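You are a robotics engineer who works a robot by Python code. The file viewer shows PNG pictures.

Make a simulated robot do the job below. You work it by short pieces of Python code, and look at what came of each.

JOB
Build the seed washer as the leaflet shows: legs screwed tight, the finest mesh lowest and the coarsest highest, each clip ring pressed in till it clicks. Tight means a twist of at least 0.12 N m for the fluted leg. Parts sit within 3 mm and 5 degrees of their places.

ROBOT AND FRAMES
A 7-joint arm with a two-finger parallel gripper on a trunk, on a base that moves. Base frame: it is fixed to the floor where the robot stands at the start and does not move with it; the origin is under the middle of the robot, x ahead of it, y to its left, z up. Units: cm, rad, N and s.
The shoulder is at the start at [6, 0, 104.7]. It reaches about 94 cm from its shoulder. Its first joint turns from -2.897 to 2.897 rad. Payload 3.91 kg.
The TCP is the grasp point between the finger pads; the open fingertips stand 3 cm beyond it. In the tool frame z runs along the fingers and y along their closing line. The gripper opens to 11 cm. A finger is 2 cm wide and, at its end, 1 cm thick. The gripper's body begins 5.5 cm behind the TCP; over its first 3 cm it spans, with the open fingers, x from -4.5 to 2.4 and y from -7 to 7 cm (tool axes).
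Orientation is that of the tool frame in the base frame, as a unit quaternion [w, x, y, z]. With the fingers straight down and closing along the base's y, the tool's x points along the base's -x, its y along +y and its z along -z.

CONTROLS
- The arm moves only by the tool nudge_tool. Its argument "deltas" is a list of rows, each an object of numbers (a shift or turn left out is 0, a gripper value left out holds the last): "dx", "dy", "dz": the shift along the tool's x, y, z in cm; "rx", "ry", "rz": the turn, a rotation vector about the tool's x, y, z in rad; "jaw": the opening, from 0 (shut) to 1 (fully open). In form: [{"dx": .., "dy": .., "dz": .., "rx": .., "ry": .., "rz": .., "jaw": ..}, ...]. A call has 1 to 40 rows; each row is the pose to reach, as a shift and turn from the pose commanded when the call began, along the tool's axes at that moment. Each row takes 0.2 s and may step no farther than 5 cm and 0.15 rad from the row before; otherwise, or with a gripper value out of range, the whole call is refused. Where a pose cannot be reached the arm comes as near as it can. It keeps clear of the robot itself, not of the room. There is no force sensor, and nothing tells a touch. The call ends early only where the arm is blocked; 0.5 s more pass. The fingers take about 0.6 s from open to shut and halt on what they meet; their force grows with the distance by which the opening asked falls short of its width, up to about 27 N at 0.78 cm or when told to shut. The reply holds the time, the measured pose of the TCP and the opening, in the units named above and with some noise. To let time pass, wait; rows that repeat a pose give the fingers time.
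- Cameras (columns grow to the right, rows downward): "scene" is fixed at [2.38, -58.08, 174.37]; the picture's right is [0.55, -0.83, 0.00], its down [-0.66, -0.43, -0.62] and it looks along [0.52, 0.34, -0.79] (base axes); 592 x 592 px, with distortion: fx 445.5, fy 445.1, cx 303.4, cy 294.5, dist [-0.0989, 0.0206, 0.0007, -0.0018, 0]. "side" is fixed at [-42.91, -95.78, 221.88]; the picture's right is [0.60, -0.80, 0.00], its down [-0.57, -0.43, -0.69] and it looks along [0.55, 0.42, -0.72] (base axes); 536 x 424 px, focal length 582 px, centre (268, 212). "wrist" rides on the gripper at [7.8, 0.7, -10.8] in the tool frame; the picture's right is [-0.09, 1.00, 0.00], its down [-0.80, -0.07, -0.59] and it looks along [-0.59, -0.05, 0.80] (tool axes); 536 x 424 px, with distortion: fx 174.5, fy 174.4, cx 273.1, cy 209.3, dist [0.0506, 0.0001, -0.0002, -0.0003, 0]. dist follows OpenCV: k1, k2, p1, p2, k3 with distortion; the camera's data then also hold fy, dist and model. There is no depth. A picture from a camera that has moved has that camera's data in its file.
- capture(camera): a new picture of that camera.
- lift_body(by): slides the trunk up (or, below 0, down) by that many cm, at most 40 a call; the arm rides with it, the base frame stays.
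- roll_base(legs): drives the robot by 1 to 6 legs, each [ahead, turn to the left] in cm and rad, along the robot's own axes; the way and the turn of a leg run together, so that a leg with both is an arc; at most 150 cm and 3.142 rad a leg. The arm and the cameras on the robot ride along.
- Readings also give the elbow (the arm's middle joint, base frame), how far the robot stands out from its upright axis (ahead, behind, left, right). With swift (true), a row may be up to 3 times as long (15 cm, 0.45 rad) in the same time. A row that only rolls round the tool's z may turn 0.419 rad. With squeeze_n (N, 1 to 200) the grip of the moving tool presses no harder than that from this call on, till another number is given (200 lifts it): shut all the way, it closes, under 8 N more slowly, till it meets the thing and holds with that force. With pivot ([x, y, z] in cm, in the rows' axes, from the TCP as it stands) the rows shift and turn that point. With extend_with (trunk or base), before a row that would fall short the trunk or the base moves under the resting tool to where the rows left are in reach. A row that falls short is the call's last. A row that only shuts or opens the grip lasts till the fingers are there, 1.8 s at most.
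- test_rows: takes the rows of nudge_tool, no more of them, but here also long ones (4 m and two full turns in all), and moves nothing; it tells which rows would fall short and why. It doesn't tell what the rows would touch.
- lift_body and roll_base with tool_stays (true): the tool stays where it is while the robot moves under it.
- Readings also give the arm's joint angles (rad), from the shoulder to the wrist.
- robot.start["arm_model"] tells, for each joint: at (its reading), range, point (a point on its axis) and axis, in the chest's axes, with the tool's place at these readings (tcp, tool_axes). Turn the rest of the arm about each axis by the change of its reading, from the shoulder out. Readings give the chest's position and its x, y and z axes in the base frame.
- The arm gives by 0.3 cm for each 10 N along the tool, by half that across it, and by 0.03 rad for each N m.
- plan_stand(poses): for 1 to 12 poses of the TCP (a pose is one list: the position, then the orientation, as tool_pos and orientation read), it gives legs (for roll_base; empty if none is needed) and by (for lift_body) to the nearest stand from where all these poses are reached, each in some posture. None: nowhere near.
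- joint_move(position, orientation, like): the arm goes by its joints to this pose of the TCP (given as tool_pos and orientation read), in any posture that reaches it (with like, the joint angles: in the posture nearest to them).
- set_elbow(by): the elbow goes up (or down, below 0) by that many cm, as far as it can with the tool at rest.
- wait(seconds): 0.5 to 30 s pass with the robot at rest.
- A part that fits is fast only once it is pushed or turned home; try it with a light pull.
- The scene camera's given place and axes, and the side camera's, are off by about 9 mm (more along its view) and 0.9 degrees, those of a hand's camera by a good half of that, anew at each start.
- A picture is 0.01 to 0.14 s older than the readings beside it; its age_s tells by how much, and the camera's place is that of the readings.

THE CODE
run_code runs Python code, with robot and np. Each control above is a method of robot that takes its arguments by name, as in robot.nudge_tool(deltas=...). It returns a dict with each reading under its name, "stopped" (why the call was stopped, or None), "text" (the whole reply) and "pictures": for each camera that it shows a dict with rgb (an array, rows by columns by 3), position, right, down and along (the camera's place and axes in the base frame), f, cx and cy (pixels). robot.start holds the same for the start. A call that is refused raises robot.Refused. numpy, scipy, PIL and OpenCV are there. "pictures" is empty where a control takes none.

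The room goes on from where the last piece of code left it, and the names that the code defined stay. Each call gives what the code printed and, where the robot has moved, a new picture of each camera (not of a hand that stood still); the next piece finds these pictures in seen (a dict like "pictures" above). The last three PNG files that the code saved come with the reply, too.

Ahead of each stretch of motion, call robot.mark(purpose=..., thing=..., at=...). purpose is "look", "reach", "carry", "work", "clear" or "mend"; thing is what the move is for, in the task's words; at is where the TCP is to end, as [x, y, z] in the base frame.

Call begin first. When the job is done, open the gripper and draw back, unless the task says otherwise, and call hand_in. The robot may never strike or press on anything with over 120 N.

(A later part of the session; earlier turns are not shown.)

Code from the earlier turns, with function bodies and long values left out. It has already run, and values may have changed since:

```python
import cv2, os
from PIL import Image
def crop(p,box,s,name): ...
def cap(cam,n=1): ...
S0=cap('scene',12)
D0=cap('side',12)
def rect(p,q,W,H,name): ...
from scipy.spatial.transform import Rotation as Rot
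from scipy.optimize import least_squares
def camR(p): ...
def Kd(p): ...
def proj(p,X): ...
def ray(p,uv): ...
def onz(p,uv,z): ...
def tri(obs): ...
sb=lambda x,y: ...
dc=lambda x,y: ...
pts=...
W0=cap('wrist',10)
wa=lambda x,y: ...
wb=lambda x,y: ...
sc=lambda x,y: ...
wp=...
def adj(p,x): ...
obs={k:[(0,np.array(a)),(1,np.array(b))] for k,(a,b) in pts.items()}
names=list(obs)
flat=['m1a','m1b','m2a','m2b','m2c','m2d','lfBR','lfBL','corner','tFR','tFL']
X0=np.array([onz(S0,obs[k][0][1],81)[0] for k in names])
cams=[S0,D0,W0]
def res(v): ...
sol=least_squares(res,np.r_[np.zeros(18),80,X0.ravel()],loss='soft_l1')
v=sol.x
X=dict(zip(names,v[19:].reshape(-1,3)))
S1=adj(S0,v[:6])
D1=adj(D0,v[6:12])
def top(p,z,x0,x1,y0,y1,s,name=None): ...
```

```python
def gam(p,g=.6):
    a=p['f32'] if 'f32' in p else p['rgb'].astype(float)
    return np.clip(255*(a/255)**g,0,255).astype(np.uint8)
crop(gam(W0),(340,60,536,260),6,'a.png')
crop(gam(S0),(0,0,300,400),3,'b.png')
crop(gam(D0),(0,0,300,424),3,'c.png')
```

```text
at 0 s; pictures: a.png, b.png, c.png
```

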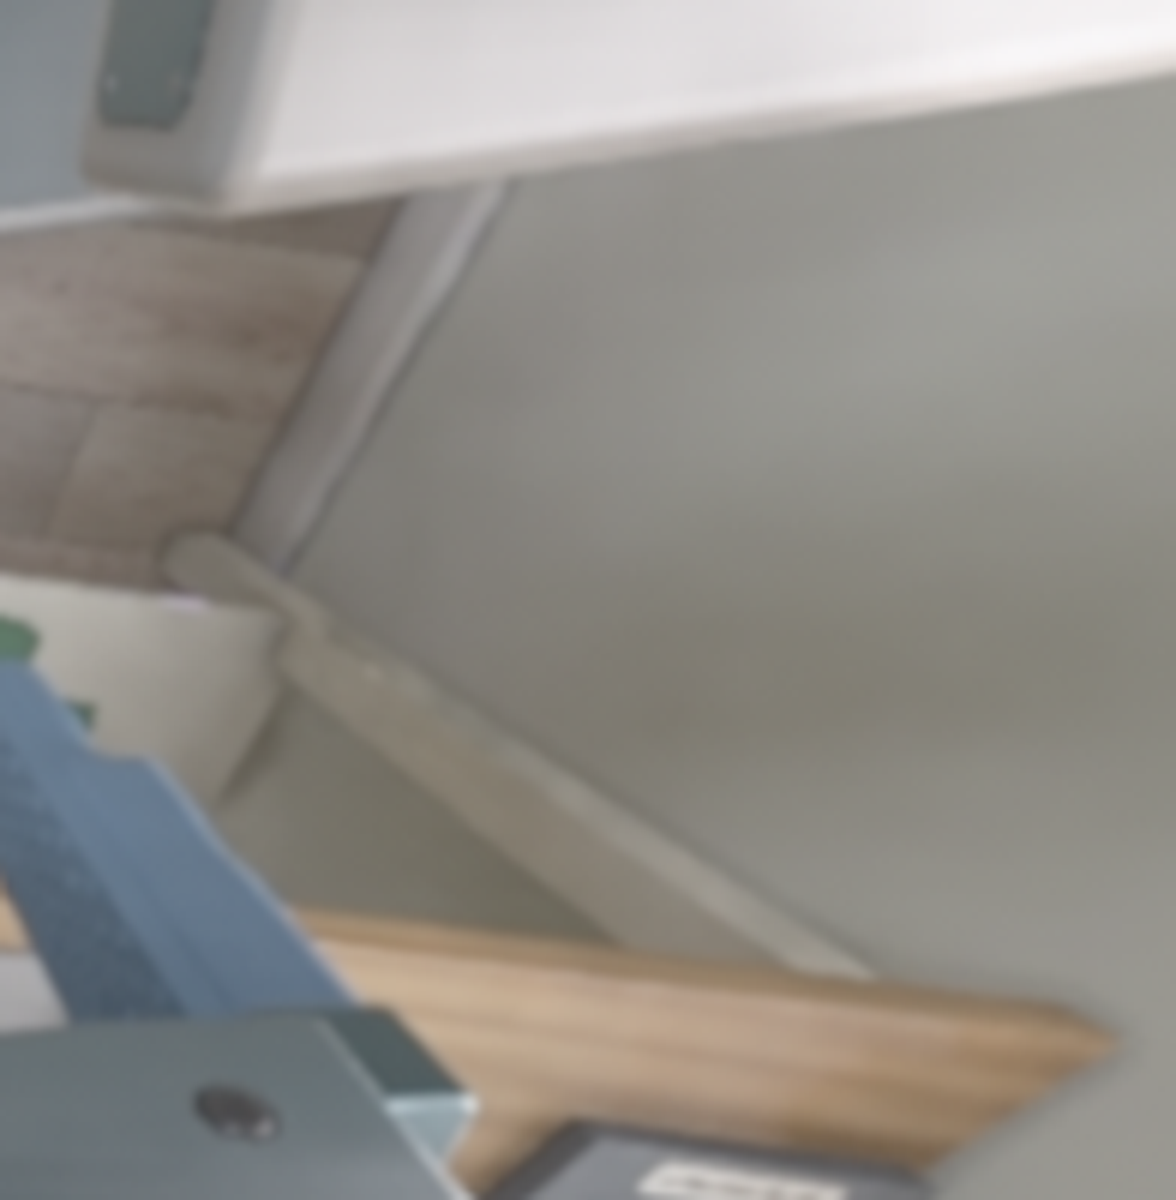

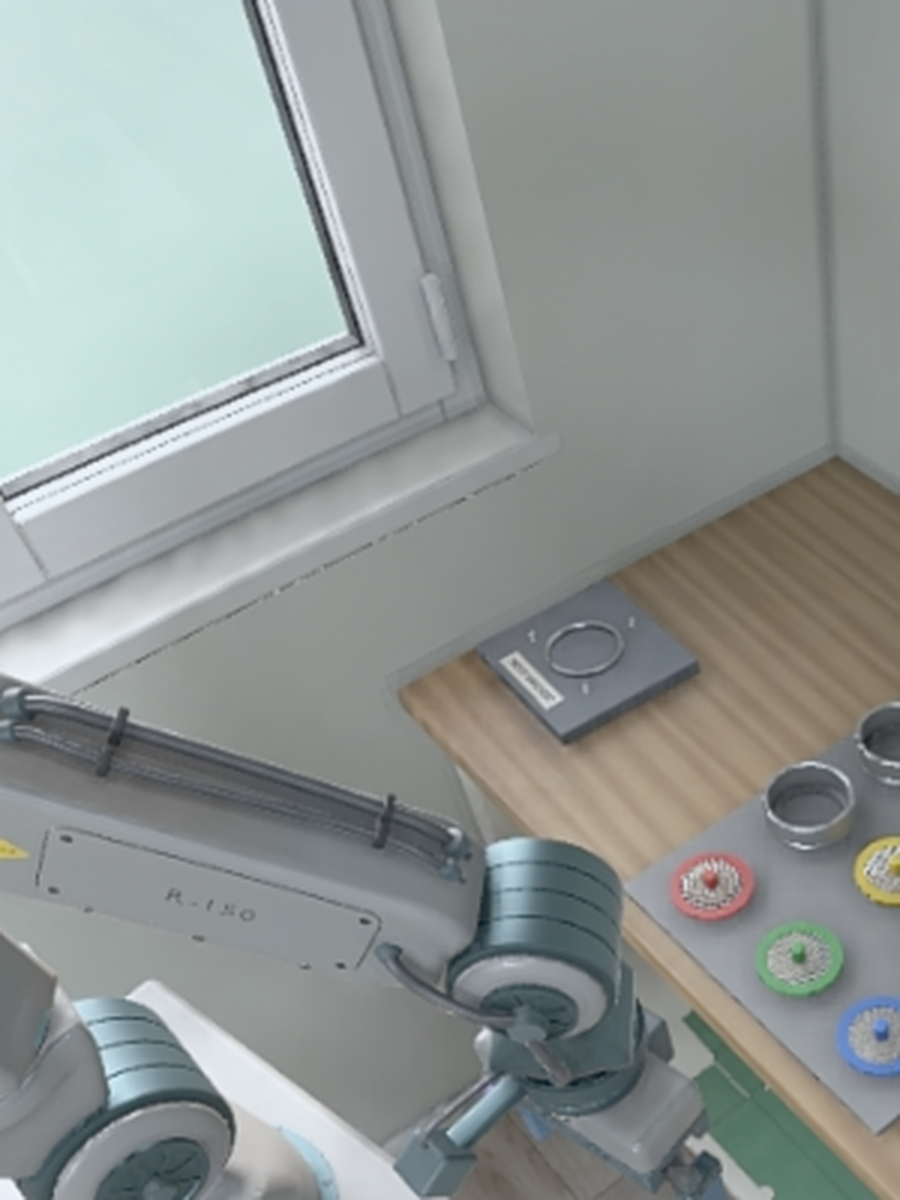

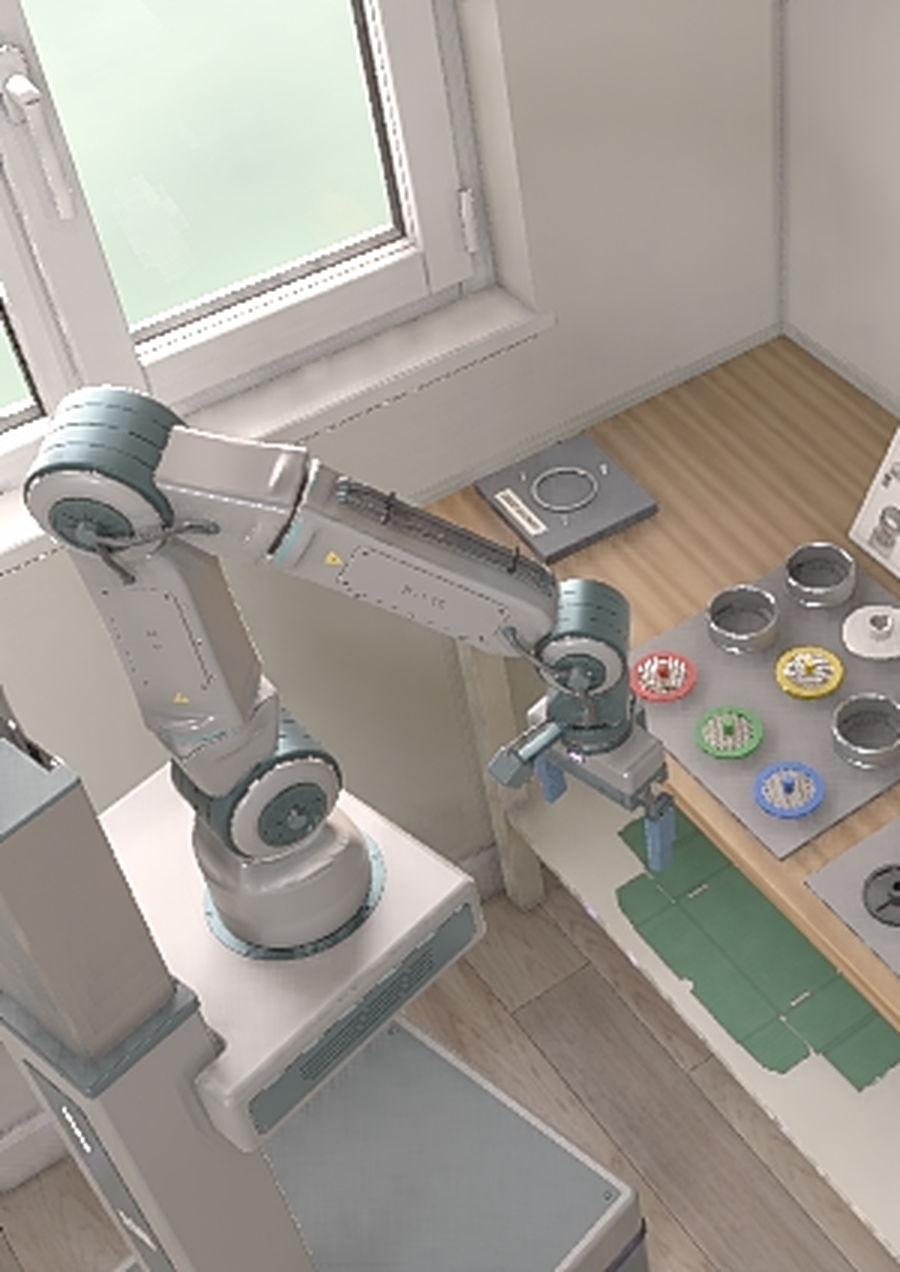

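```python
e=X['tFL']-X['tFR']; th=np.arctan2(-e[0],e[1]); print('table angle',np.degrees(th))
U=np.array([np.cos(th),np.sin(th),0]); V=np.array([-np.sin(th),np.cos(th),0]); Z=np.array([0,0,1.])
uvz=lambda P:np.array([np.dot(P,U),np.dot(P,V),np.asarray(P)[...,2]]).T
W1=adj(W0,v[12:18])
for q in[(405,197),(232,532)]: print('floor',uvz(onz(W1,(340+q[0]/6-.5,60+q[1]/6-.5),0)))
for q in[(480,908),(0,1190),(60,1160)]: print('floor side',uvz(onz(D1,(q[0]/3-.5,q[1]/3-.5),0)))
for k in ['tFL','tFR','corner','plateFR','plateFL','stud1','stud2','stud3','m1a','m1b','lfBL','lfTL']: print(k,uvz(X[k]))
for z in(81,81.5,82):
    print(z,[uvz(onz(S1,pts[k][0],z)[0]) for k in['plateFR','plateBR','plateFL','stud1','stud2','stud3']])
def onv(p,uv,vv):
    r=ray(p,uv)[0]; t=(vv-p['position']@V)/(r@V); return p['position']+t*r
for vv in(45,48,51):
    print('sill',uvz(onv(S1,(560/3,433/3),vv)),uvz(onv(D1,(553/3,313/3),vv)))
# hand extents from the wrist picture
for q in[(15,405),(510,395),(105,278),(428,268),(418,243),(132,242)]:
    r=ray(W0,q)[0]; o=W0['position']-np.array(robot.start['tool_pos'])
    for xx in(-2.4,-3): 
        t=(xx-o[0])/r[0]; print(q,xx,o+t*r)
```

```text
table angle -13.414068053446146
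floor [[16.834 49.216 -0.   ]]
floor [[46.081 49.425  0.   ]]
floor side [[42.038 48.345  0.   ]]
floor side [[-32.682  50.157   0.   ]]
floor side [[-24.654  49.211   0.   ]]
tFL [43.914 48.043 79.993]
tFR [ 43.914 -67.406  79.867]
corner [101.979  47.534  79.952]
plateFR [52.377 30.807 80.634]
plateFL [52.625 46.617 81.469]
stud1 [56.78  33.015 82.436]
stud2 [65.971 38.125 81.967]
stud3 [57.447 43.442 81.962]
m1a [ 46.483 -20.565  80.151]
m1b [ 80.113 -20.261  80.142]
lfBL [82.952 11.703 79.951]
lfTL [ 97.135  10.928 106.604]
81 [array([52.163, 30.433, 81.   ]), array([68.089, 30.082, 81.   ]), array([52.787, 47.231, 81.   ]), array([57.469, 34.389, 81.   ]), array([66.507, 39.17 , 81.   ]), array([57.843, 44.576, 81.   ])]
81.5 [array([51.965, 29.962, 81.5  ]), array([67.805, 29.613, 81.5  ]), array([52.586, 46.669, 81.5  ]), array([57.242, 33.896, 81.5  ]), array([66.232, 38.652, 81.5  ]), array([57.615, 44.028, 81.5  ])]
82 [array([51.767, 29.491, 82.   ]), array([67.521, 29.144, 82.   ]), array([52.385, 46.106, 82.   ]), array([57.016, 33.403, 82.   ]), array([65.956, 38.133, 82.   ]), array([57.386, 43.48 , 82.   ])]
sill [ 66.324  45.    100.737] [ 65.588  45.    101.289]
sill [67.822 48.    98.596] [67.306 48.    98.847]
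sill [69.32  51.    96.454] [69.024 51.    96.405]
(15, 405) -2.4 [-2.4   -5.055  9.861]
(15, 405) -3 [-3.    -4.383  9.965]
(510, 395) -2.4 [-2.4    4.859  9.914]
(510, 395) -3 [-3.     4.412 10.012]
(105, 278) -2.4 [-2.4   -5.61   6.959]
(105, 278) -3 [-3.    -4.876  7.39 ]
(428, 268) -2.4 [-2.4    5.344  7.27 ]
(428, 268) -3 [-3.     4.843  7.666]
(418, 243) -2.4 [-2.4    5.708  6.249]
(418, 243) -3 [-3.     5.166  6.76 ]
(132, 242) -2.4 [-2.4   -5.827  5.224]
(132, 242) -3 [-3.    -5.069  5.85 ]
at 0 s; pictures: none, as the robot has not moved
```

```python
crop(gam(S0,.8),(130,110,210,190),12,'a.png')
crop(gam(D0,.8),(130,70,210,150),12,'b.png')
crop(gam(D0,.6),(370,265,435,335),14,'c.png')
```

```text
at 0 s; pictures: a.png, b.png, c.png
```

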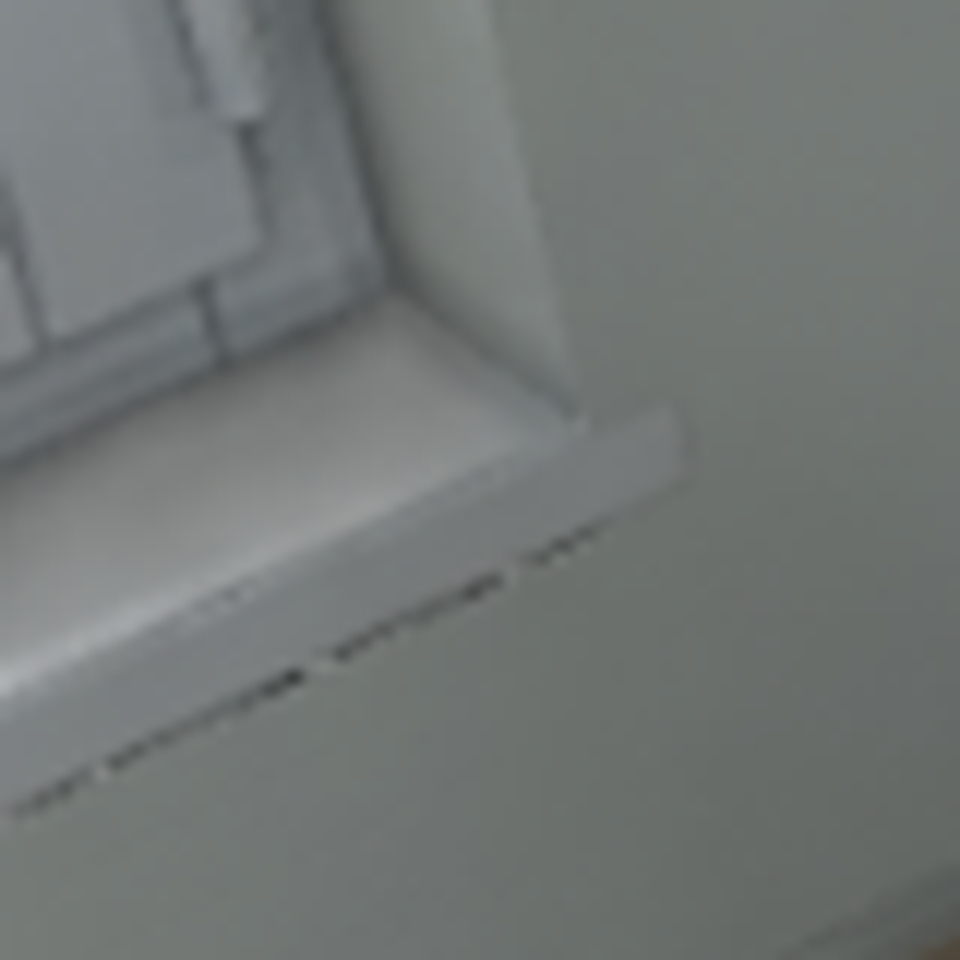

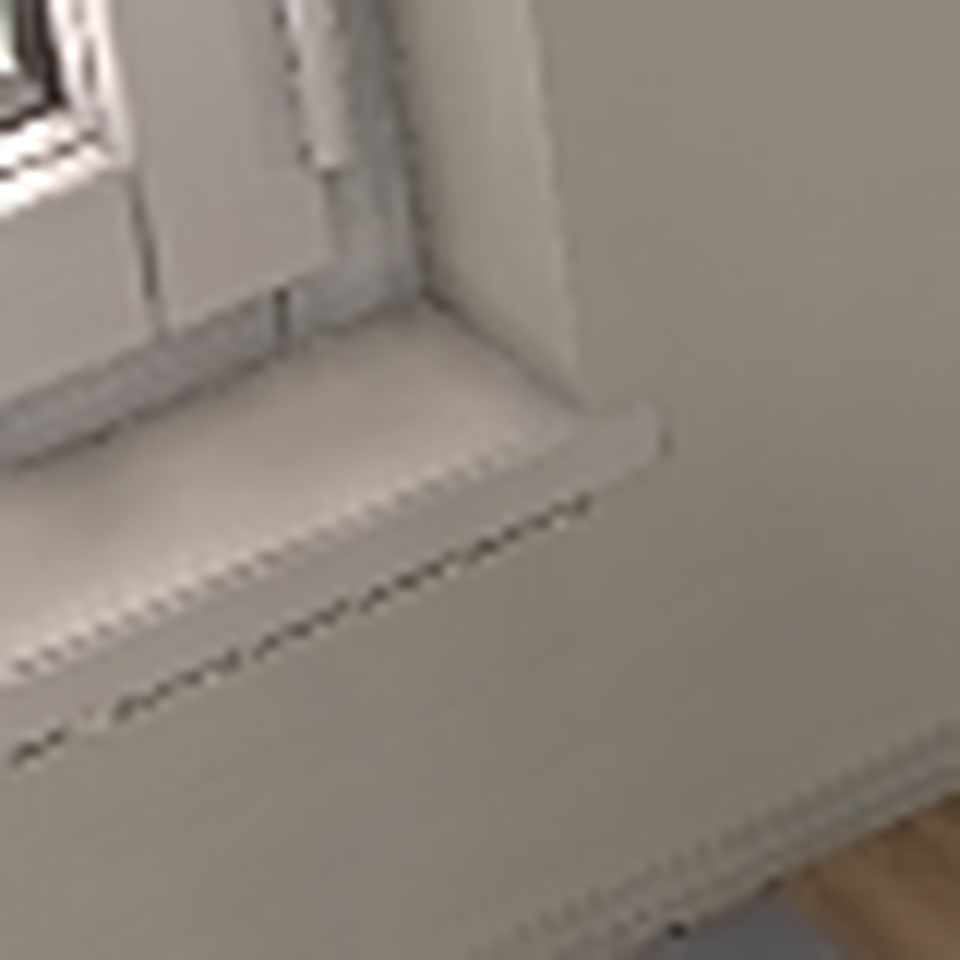

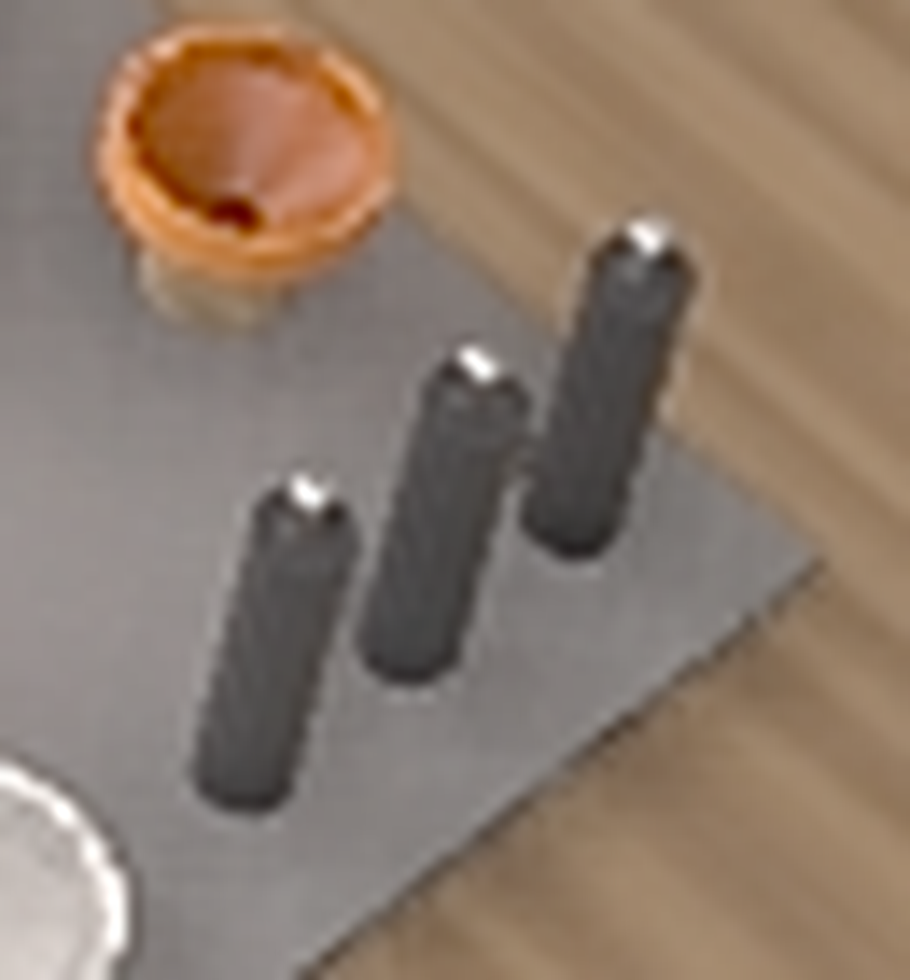

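```python
S0b=cap('scene',30); D0b=cap('side',30)
def sharp(a,sig=.9,n=12):
    a=np.maximum(a.astype(np.float32),1); e=a.copy()
    for i in range(n):
        e*=cv2.GaussianBlur(a/np.maximum(cv2.GaussianBlur(e,(0,0),sig),1),(0,0),sig)
    return np.clip(e,0,255).astype(np.uint8)
Ss=sharp(S0b['f32'],.7,10)
def rectim(a,q,W,H):
    M=cv2.getPerspectiveTransform(np.float32(q),np.float32([[0,0],[W,0],[W,H],[0,H]]))
    return cv2.warpPerspective(a,M,(W,H),flags=cv2.INTER_LANCZOS4)
A=rectim(Ss,[(352.3,133.5),(486.7,212),(422.7,314.7),(310.2,229.3)],2100,1500)
B=rectim(D0b['rgb'],[dc(474,53),dc(853,306),dc(671,629),dc(332,355)],2100,1500)
Image.fromarray(np.vstack([A[140:600,430:1680],B[140:600,430:1680]])).save('a.png')
Image.fromarray(np.vstack([A[1020:1480,830:2080],B[1020:1480,830:2080]])).save('b.png')
crop(Ss,(215,225,385,370),7,'c.png')
```

```text
at 0 s; pictures: a.png, b.png, c.png
```

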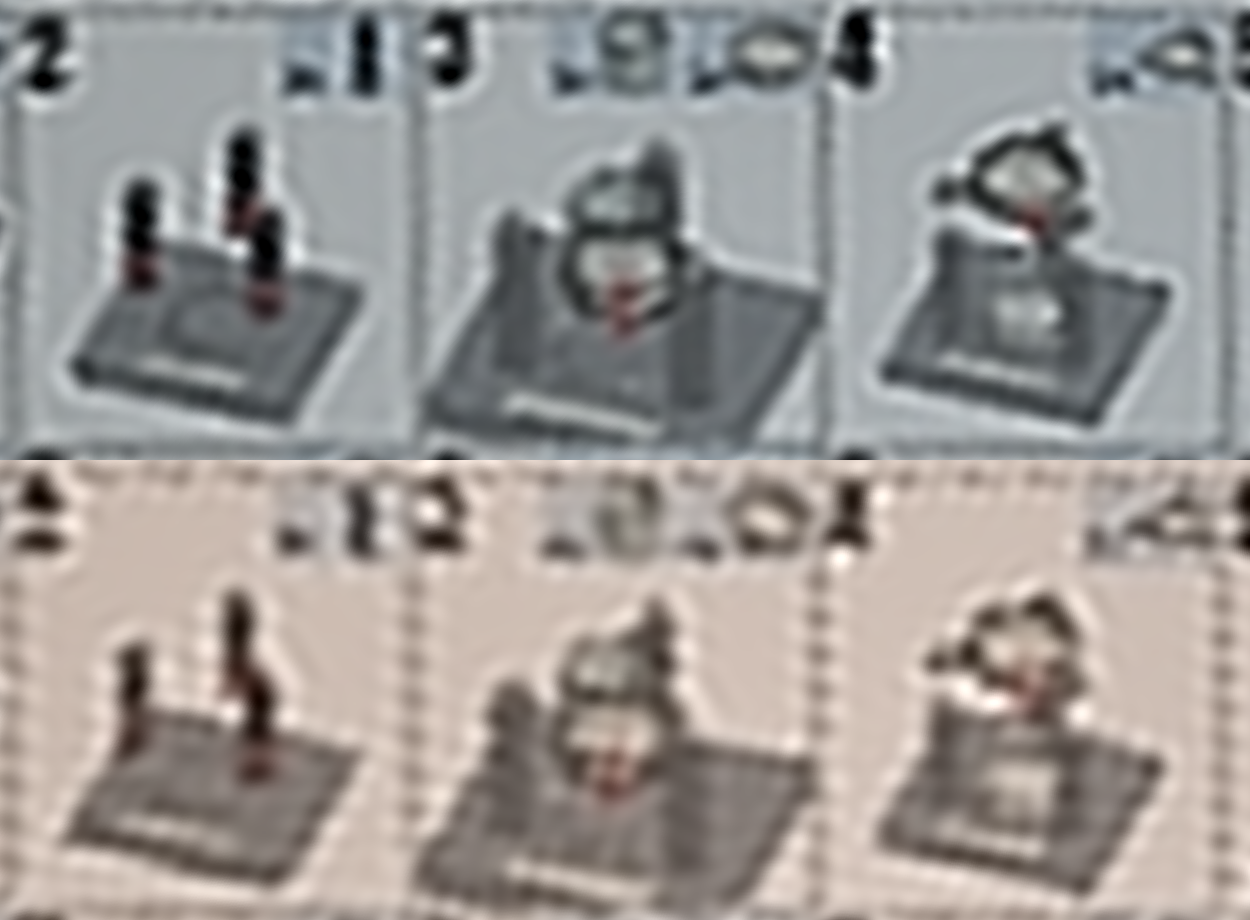

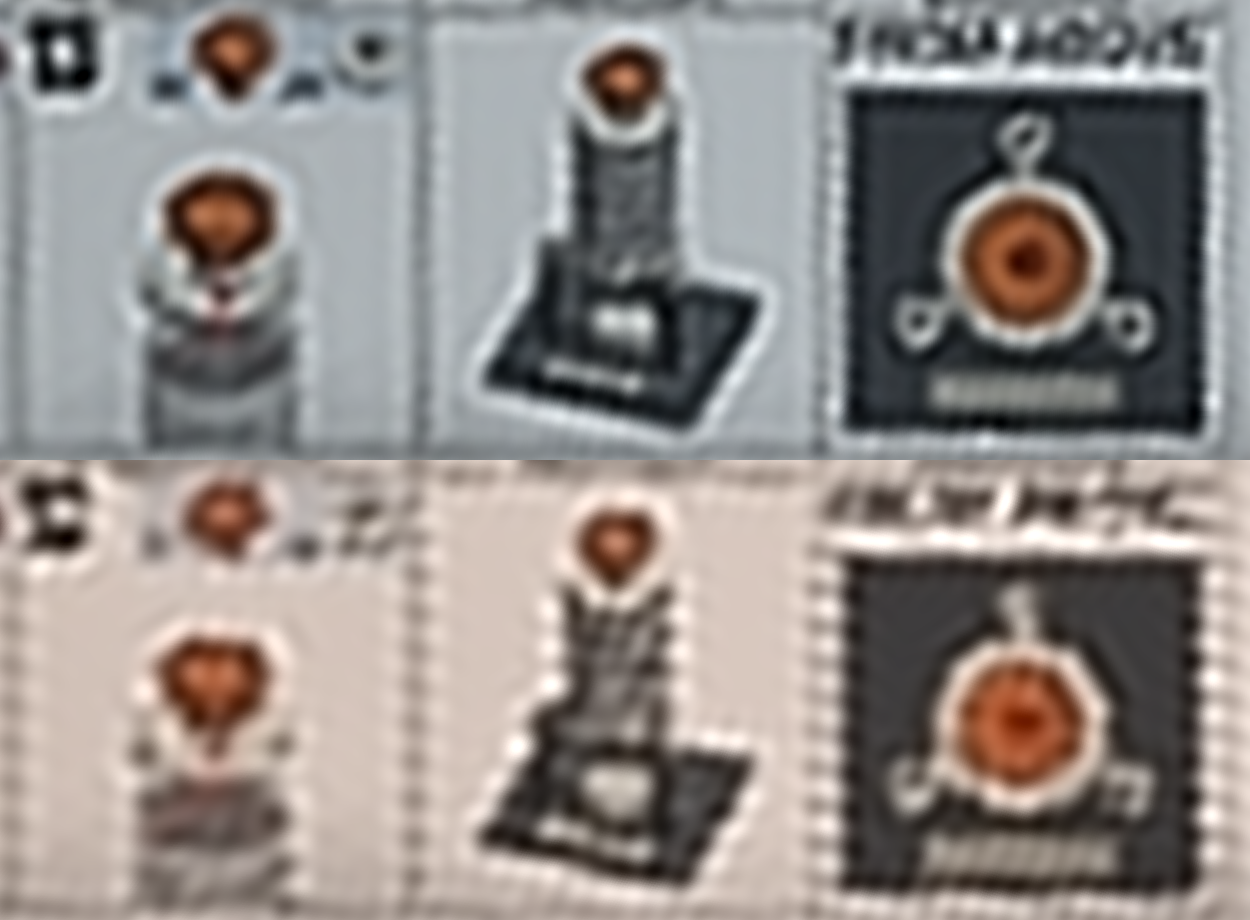

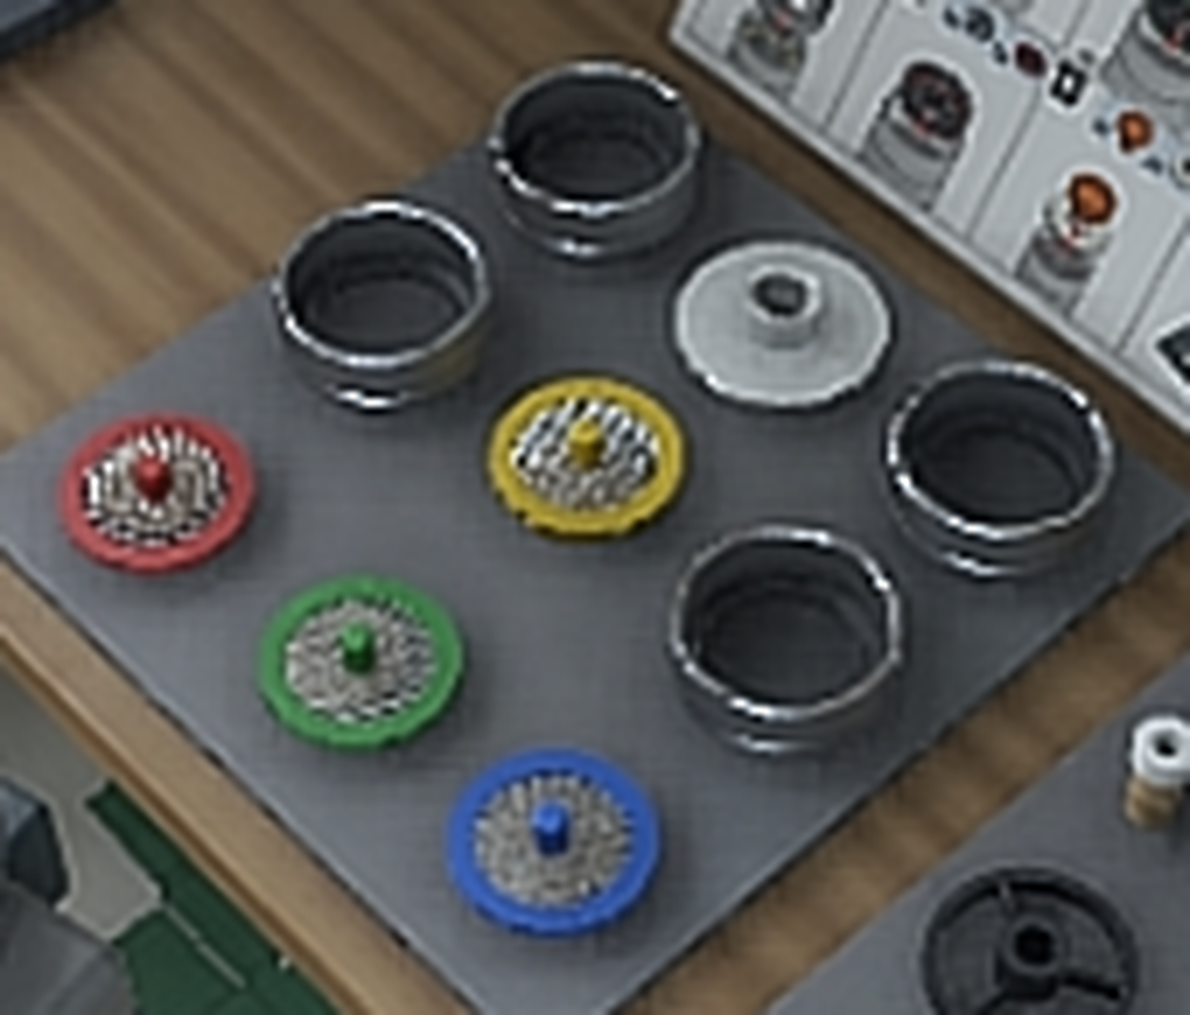

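```python
print('base corner FR',*tri([(S1,np.array((244,489.))),(W1,np.array((287,102.)))]))
print('chest corner FR',*tri([(S1,np.array((151,401.))),(W1,np.array((378,91.)))]))
print('red btn',*[uvz(tri([(S1,sc(622,833)),(W1,wa(931,122))])[0]), uvz(tri([(S1,sc(686,895)),(W1,wa(826,105))])[0])])
zs=uvz(tri([(S1,sc(563,835)),(W1,wa(988,65))])[0]); print('shelf mat corner',zs)
print('shelf edge',uvz(onz(W1,wa(1100,22),zs[2])),uvz(onz(W1,wb(300,60),zs[2])),uvz(onz(S1,sc(560,905),zs[2])))
AM=robot.start['arm_model']; q0=np.array(AM['at']); AP=np.array(AM['point']); AX=np.array(AM['axis']); AX/=np.linalg.norm(AX,axis=1)[:,None]; RG=np.array(AM['range'])
def fk(q):
    R=np.eye(3); t=np.zeros(3); ps=[];axs=[]
    for i in range(7):
        ps.append(R@AP[i]+t); axs.append(R@AX[i])
        Ri=Rot.from_rotvec(AX[i]*(q[i]-q0[i])).as_matrix(); ti=AP[i]-Ri@AP[i]
        t=R@ti+t; R=R@Ri
    return R@np.array(AM['tcp'])+t, R@np.array(AM['tool_axes']).T, np.array(ps), np.array(axs)
for q4 in(.035,.2,.4,.6,.8,1.):
    q=q0.copy(); q[3]=q4; p=fk(q)[2]; print(q4,np.linalg.norm(p[5]-p[1]))
def W(u,vv,z): return u*U+vv*V+z*Z
def Rdown(yaw): return Rot.from_rotvec([0,0,yaw]).as_matrix()@np.diag([-1.,1,-1])
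def quat(R):
    x=Rot.from_matrix(R).as_quat(); return [float(x[3]),*map(float,x[:3])]
for k in['leg1','leg2','leg3','funnel','dish','glass','clip4','ear1','ear2','ear3']: print(k,uvz(X[k]))
poses=[list(map(float,p))+quat(Rdown(th)) for p in [X['leg3'],X['leg3']+[0,0,10],X['stud2']+[0,0,10],X['stud3']+[0,0,10],W(60,38.3,120)]]
print(robot.plan_stand(poses=poses))
```

```text
base corner FR [ 23.841 -20.579  10.697] [array([ 0.3, -0.3]), array([ 0. , -0.3])]
chest corner FR [ 15.845 -14.433  92.258] [array([ 0.3, -0. ]), array([ 0.5, -0.5])]
red btn [ 58.23  -42.765  27.475] [ 58.64  -53.903  26.287]
shelf mat corner [ 52.821 -37.284  24.166]
shelf edge [[ 46.67  -25.968  24.166]] [[46.033  5.637 24.166]] [[ 46.037 -43.317  24.166]]
0.035 73.12448521004855
0.2 73.39401199316545
0.4 73.05256206507171
0.6 71.9824258410075
0.8 70.19435187079225
1.0 67.70630761396706
leg1 [ 66.505 -53.117  90.604]
leg2 [ 71.451 -53.139  90.705]
leg3 [ 76.632 -53.137  90.39 ]
funnel [ 75.885 -44.08   85.117]
dish [ 59.15  -52.061  82.267]
glass [ 50.921 -39.546  85.296]
clip4 [ 51.109 -48.04   82.367]
ear1 [ 68.284 -27.672  84.914]
ear2 [ 77.071 -32.685  84.818]
ear3 [ 68.004 -37.838  85.173]
{'stopped': None, 'text': 'legs: [[0.0, -0.785], [21.21, 0.0], [0.0, 0.524]]\nby: 10.0', 'legs': [[0.0, -0.785], [21.21, 0.0], [0.0, 0.524]], 'by': 10.0, 'pictures': {}}
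at 0 s; pictures: scene, wrist, side
```

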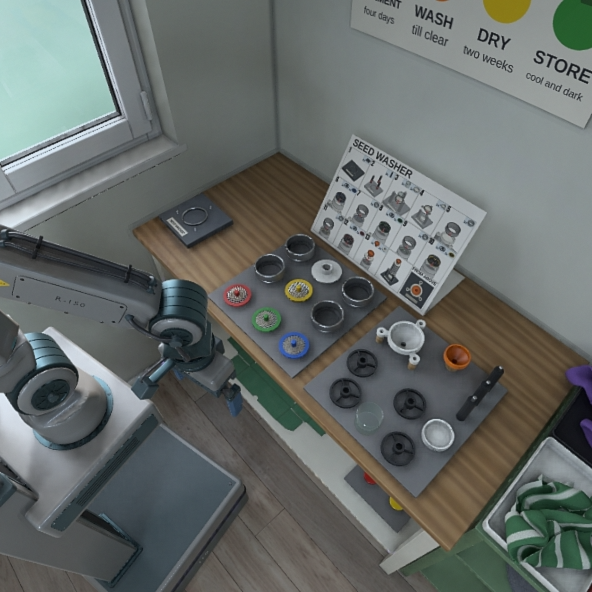

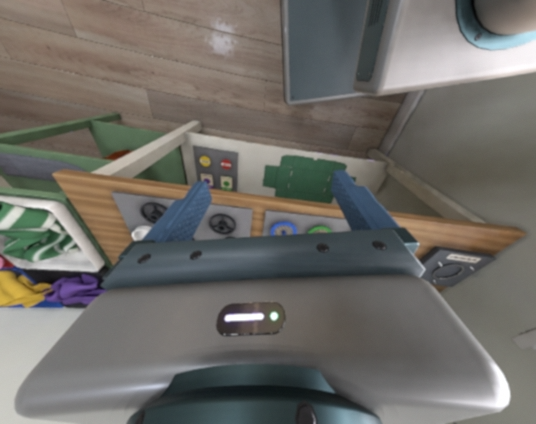

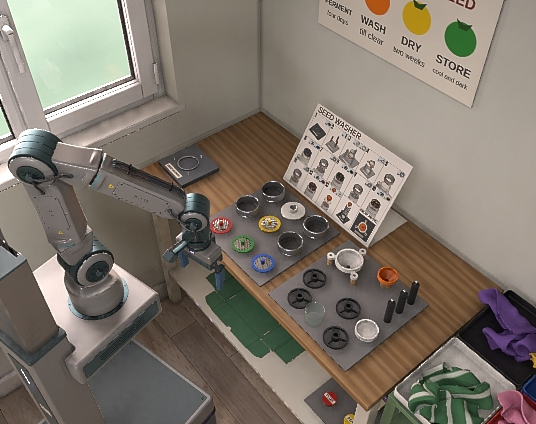

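```python
rs=[robot.capture(camera='wrist') for i in range(6)]
print(rs[0].keys())
for r in rs: print(r['pictures']['wrist']['position'],r['pictures']['wrist']['along'],r.get('tool_pos'))
robot.mark(purpose='reach',thing='first leg',at=[52.4,-67.1,91.0])
r=robot.roll_base(legs=[[0,-0.82],[19.8,0],[0,0.586]]); print(r['text'])
r=robot.lift_body(by=8); print(r['text'])
```

```text
dict_keys(['stopped', 'text', 'taken', 'pictures'])
[ 13.39 -26.11 116.62] [ 0.592 -0.052 -0.804] None
[ 13.39 -26.11 116.62] [ 0.592 -0.052 -0.804] None
[ 13.39 -26.11 116.62] [ 0.592 -0.052 -0.804] None
[ 13.39 -26.11 116.62] [ 0.592 -0.052 -0.804] None
[ 13.39 -26.11 116.62] [ 0.592 -0.052 -0.804] None
[ 13.39 -26.11 116.62] [ 0.592 -0.052 -0.804] None
t: 8.1
tool_pos: [6.9, -45.76, 105.85]
orientation: [0.0, 0.391, 0.92, 0.0]
opening: 11.01
joint angles: [0.175, -0.157, -0.812, 2.271, -0.136, 0.984, -0.904]
elbow: [11.77, -15.22, 142.49]
trunk travel left (down, up): [-49.2, 11.8]
robot x, y, heading: [11.5, -12.3, -0.805]
stands out: [26.8, 25.6, 25.8, 33.9]
chest position: [11.68, -12.09, 104.72]
chest axes: [[0.6944, -0.7196, 0.0], [0.7196, 0.6944, 0.0], [0.0, 0.0, 1.0]]
stopped in leg 2: the robot was blocked (the scanner: something stands in the base's way); the commanded pose is now the measured one
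t: 9.6
tool_pos: [6.95, -45.98, 113.83]
orientation: [0.0, 0.391, 0.92, 0.0]
opening: 11.01
joint angles: [0.176, -0.157, -0.81, 2.271, -0.136, 0.984, -0.904]
elbow: [11.66, -15.12, 150.51]
trunk travel left (down, up): [-57.2, 3.8]
robot x, y, heading: [11.5, -12.31, -0.805]
stands out: [26.8, 25.6, 25.8, 33.9]
chest position: [11.7, -12.06, 112.7]
chest axes: [[0.6944, -0.7196, 0.0002], [0.7196, 0.6944, -0.0001], [-0.0001, 0.0002, 1.0]]
at 10 s; pictures: scene, wrist, side
```

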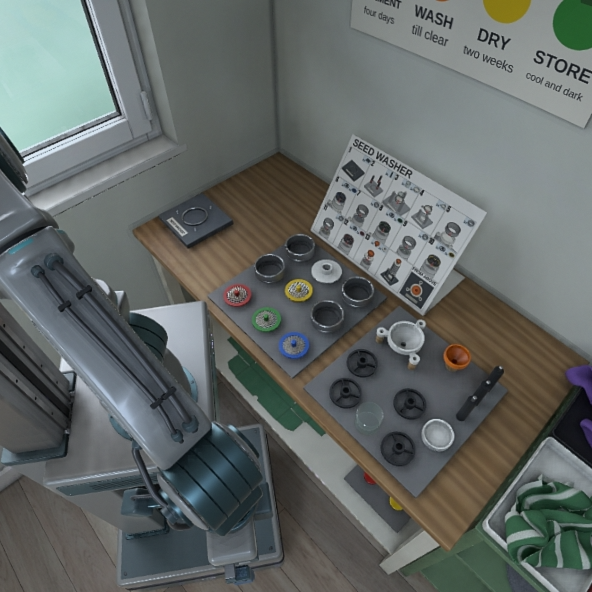

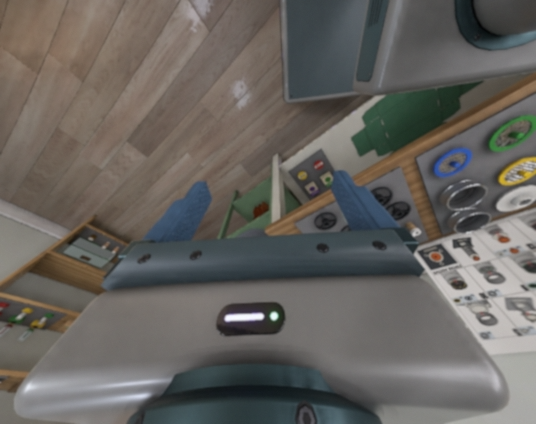

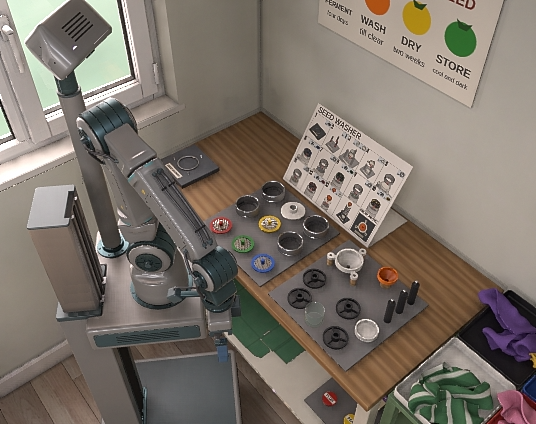

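```python
Wv=[W0]; Wv.append(cap('wrist',4))
r=robot.roll_base(legs=[[0,0.571],[2.5,0]]); print(r['text'])
```

```text
t: 12.4
tool_pos: [28.59, -43.55, 113.96]
orientation: [0.001, 0.113, 0.994, 0.0]
opening: 11.01
joint angles: [0.178, -0.159, -0.808, 2.272, -0.138, 0.984, -0.904]
elbow: [15.72, -15.27, 150.65]
trunk travel left (down, up): [-57.2, 3.8]
robot x, y, heading: [14.46, -12.69, -0.228]
stands out: [26.7, 25.3, 25.8, 33.9]
chest position: [14.06, -12.66, 112.64]
chest axes: [[0.9746, -0.2238, 0.0004], [0.2238, 0.9746, 0.0], [-0.0004, 0.0001, 1.0]]
at 12 s; pictures: scene, wrist, side
```

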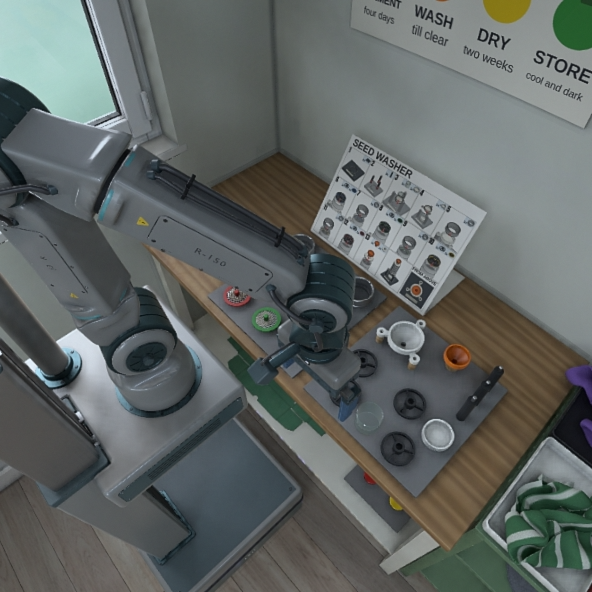

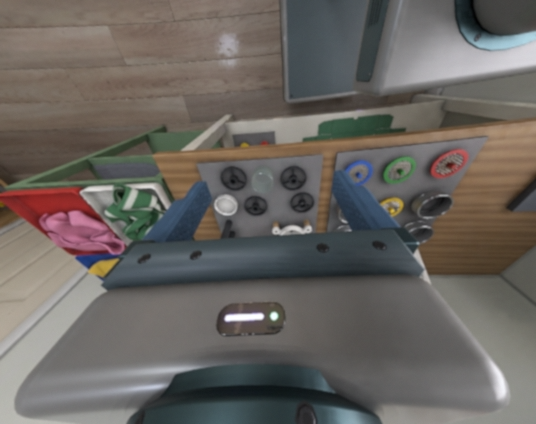

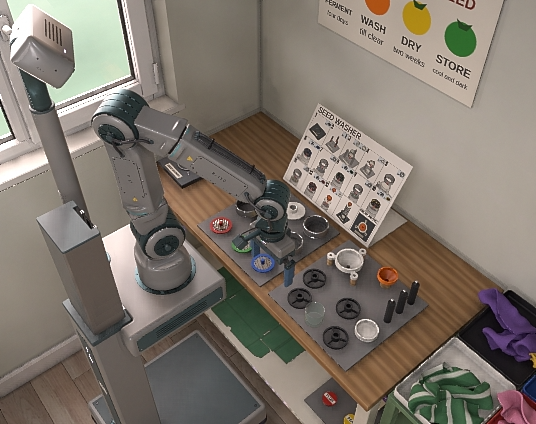

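```python
Wv.append(cap('wrist',6))
def Rq(o): return Rot.from_quat([o[1],o[2],o[3],o[0]]).as_matrix()
print(r['tool_pos'],r['orientation'],r['joint angles'],r['chest position'])
for p,rr in((W0,robot.start),(Wv[2],r)):
    R=Rq(rr['orientation']); print(R.T@(p['position']-np.array(rr['tool_pos'])),(camR(p)@R).round(4))
    print(p['position'].tolist(),p['right'].tolist(),p['down'].tolist(),p['along'].tolist())
print(seen['wrist']['position'].tolist(),seen['wrist']['along'].tolist())
print(Wv[2]['r']['taken'])
crop(Wv[2],(170,140,500,260),4,'a.png')
crop(Wv[2],(120,150,440,270),4,'b.png')
```

```text
[28.59, -43.55, 113.96] [0.001, 0.113, 0.994, 0.0] [0.178, -0.159, -0.808, 2.272, -0.138, 0.984, -0.904] [14.06, -12.66, 112.64]
[  7.72   0.9  -10.78] [[-0.089  0.996 -0.001]
 [-0.801 -0.072 -0.594]
 [-0.592 -0.052  0.804]]
[13.39, -26.11, 116.62] [0.0888, 0.996, 0.0011] [0.8012, -0.0722, 0.594] [0.5918, -0.0519, -0.8044]
[  7.864   0.69  -10.765] [[-0.087  0.996  0.002]
 [-0.802 -0.069 -0.593]
 [-0.59  -0.053  0.805]]
[21.06, -41.11, 124.71] [0.3083, 0.9513, -0.0012] [0.7653, -0.2473, 0.5943] [0.5651, -0.1841, -0.8042]
[21.06, -41.11, 124.71] [0.5651, -0.1841, -0.8042]
at 12 s; pictures: a.png, b.png
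```

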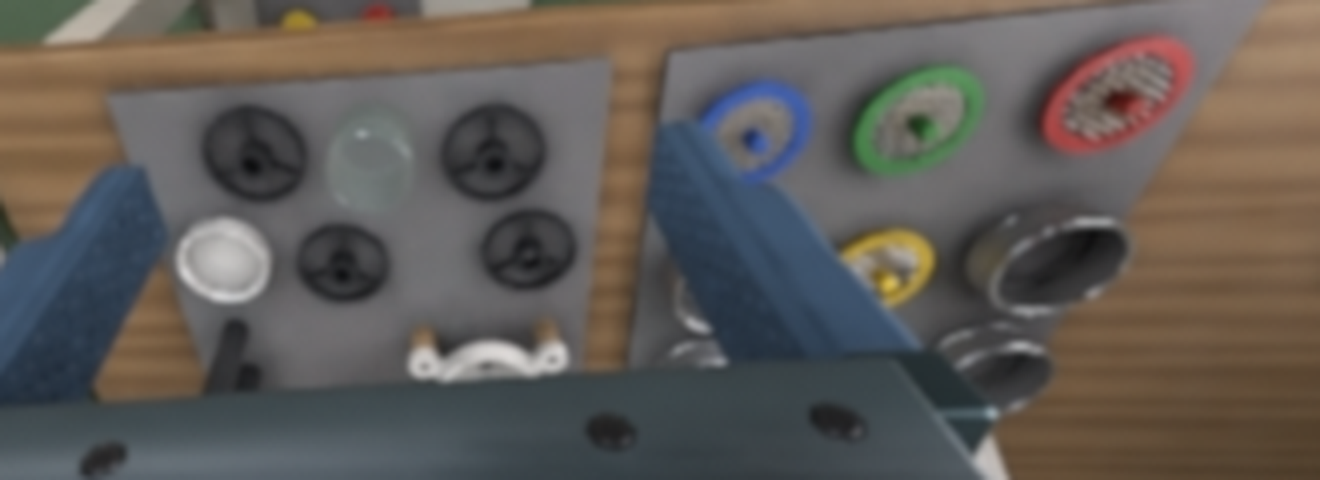

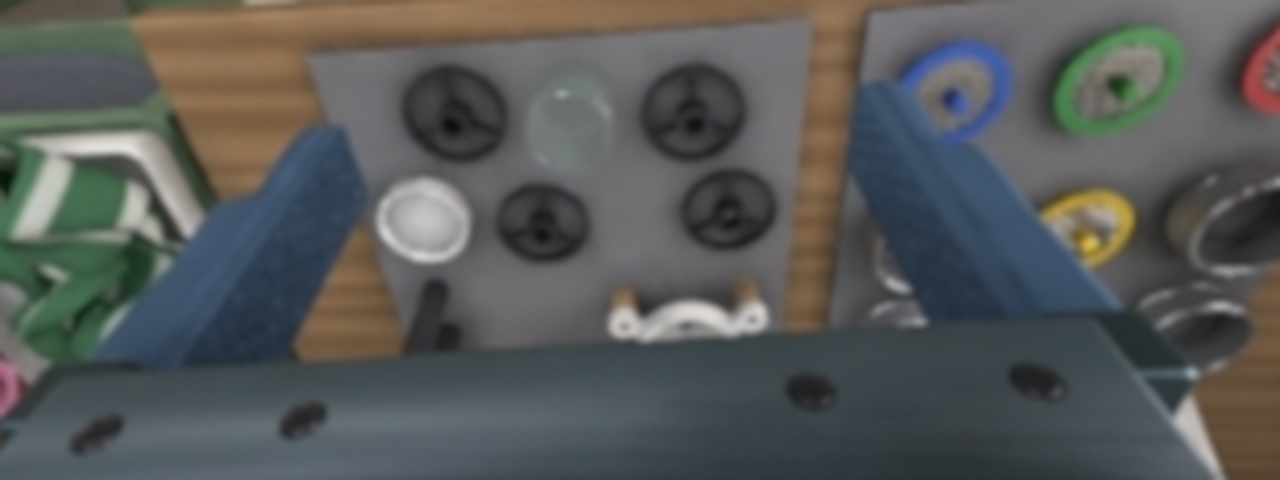

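```python
CM_R=camR(W0)@np.diag([-1.,1,-1])   # rows: camera axes in tool frame
CM_p=np.array([7.8,0.73,-10.78])
def toolpose(p):
    R=camR(p).T@CM_R; return p['position']-R@CM_p,R
def yawof(R): return np.arctan2(-R[1,0],-R[0,0])
def tilt(R): return np.array([R[:,2]@U,R[:,2]@V])
class St: pass
C=St(); C.p,C.R=toolpose(Wv[2]); C.yaw=yawof(C.R)-th; C.jaw=11.0
LOG=[]
def Rt(yaw): return Rdown(th+yaw)
def plan(wps,vmax=4.6,wmax=.135,blend=5.,acc=.4,vend=None):
    # wps: (u,v,z,yaw,jaw) in the table frame; None keeps the last value
    P=[np.r_[uvz(C.p),C.yaw,C.jaw]]
    for w in wps: P.append(np.array([P[-1][i] if (i>=len(w) or w[i] is None) else w[i] for i in range(5)],float))
    met=lambda d:np.maximum(np.maximum(np.linalg.norm(d[...,:3],axis=-1)/vmax,abs(d[...,3])/wmax),abs(d[...,4])/4.)
    D=[P[0]]
    def line(a,b): D.extend(a+(b-a)*t for t in np.linspace(0,1,60)[1:])
    for i in range(1,len(P)-1):
        la=np.linalg.norm((P[i]-P[i-1])[:3])+1e-6; lb=np.linalg.norm((P[i+1]-P[i])[:3])+1e-6
        b=blend[i-1] if hasattr(blend,'__len__') else blend
        a=P[i]+(P[i-1]-P[i])*min(b/la,.5); c=P[i]+(P[i+1]-P[i])*min(b/lb,.5)
        line(D[-1],a); D.extend((1-t)**2*a+2*t*(1-t)*P[i]+t*t*c for t in np.linspace(0,1,40)[1:])
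    line(D[-1],P[-1]); D=np.array(D)
    s=np.r_[0,np.cumsum(met(np.diff(D,axis=0))+1e-9)]; L=s[-1]
    n=1
    while True:
        k=np.arange(n); sp=np.minimum(1,np.minimum((k+1)*acc,(n-k)*(vend or acc)))
        if sp.sum()>=L: break
        n+=1
    ss=np.cumsum(sp)*L/sp.sum()
    return np.array([np.interp(ss,s,D[:,j]) for j in range(5)]).T
def rows_of(Q):
    rows=[]; y0=C.yaw; E=Rot.from_matrix(Rt(y0).T@C.R).as_rotvec()
    for i,q in enumerate(Q):
        d=C.R.T@(W(*q[:3])-C.p)
        R=Rt(q[3])@Rot.from_rotvec(E*(1-(i+1)/len(Q))).as_matrix()
        rv=Rot.from_matrix(C.R.T@R).as_rotvec()
        rows.append(dict(dx=float(d[0]),dy=float(d[1]),dz=float(d[2]),rx=float(rv[0]),ry=float(rv[1]),rz=float(rv[2]),jaw=float(np.clip(q[4]/11,0,1))))
    return rows
def run(Q,quiet=False,**kw):
    Q=np.atleast_2d(Q)
    for i in range(0,len(Q),40):
        q=Q[i:i+40]; r=robot.nudge_tool(deltas=rows_of(q),**kw)
        p=r['pictures'].get('wrist') or robot.capture(camera='wrist')['pictures']['wrist']
        tp,R=toolpose(p); LOG.append((r,tp,R)); C.r=r
        if r['stopped']:
            print('STOPPED',r['text']); C.p,C.R=tp,R; C.yaw=(yawof(R)-th-C.yaw+np.pi)%(2*np.pi)-np.pi+C.yaw; raise RuntimeError('stopped')
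        C.p=W(*q[-1,:3]); C.yaw=q[-1,3]; C.R=Rt(C.yaw); C.jaw=q[-1,4]
    C.m=uvz(tp); C.err=uvz(tp-C.p); C.eyaw=(yawof(R)-th-C.yaw+np.pi)%(2*np.pi)-np.pi
    if not quiet: print('t',r['t'],'at',C.m,'err',C.err,'yaw %.3f e %.4f'%(C.yaw,C.eyaw),'tilt',tilt(R).round(4),'open',r['opening'],'q',r['joint angles'],'chest z',r['chest position'][2])
    return r
def go(wps,vmax=4.6,wmax=.135,blend=5.,acc=.4,vend=None,quiet=False,**kw):
    return run(plan(wps,vmax,wmax,blend,acc,vend),quiet=quiet,**kw)
def test(wps,**kw):
    Q=plan(wps,**kw); print(len(Q),robot.test_rows(deltas=rows_of(Q[:40]))['text'])
def look(n=5):
    p=cap('wrist',n); p['jaw']=C.r['opening']; Wv.append(p); print('view',len(Wv)-1); return p
def mark(purpose,thing,at): robot.mark(purpose=purpose,thing=thing,at=[round(float(x),1) for x in W(*at[:3])])
print(uvz(C.p),C.yaw,tilt(C.R))
test([(58,-46,105,0,11),(66.5,-53.1,97,0,6),(66.5,-53.1,90,0,6)])
mark('reach','first leg',(66.5,-53.1,90))
go([(57,-47,104,0,11)]); p=look()
crop(p,(90,60,490,260),3.2,'a.png')
```

```text
[ 37.831 -35.782 113.933] 0.00969553535504497 [ 0.    -0.002]
12 every row is in reach
t 14.3 at [ 57.151 -47.056 103.931] err [ 0.151 -0.056 -0.069] yaw 0.000 e 0.0012 tilt [-0.    -0.002] open 11.01 q [0.361, 0.604, -0.656, 1.751, 0.442, 0.939, -1.19] chest z 112.64
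view 3
at 14 s; pictures: scene, wrist, side, a.png
```

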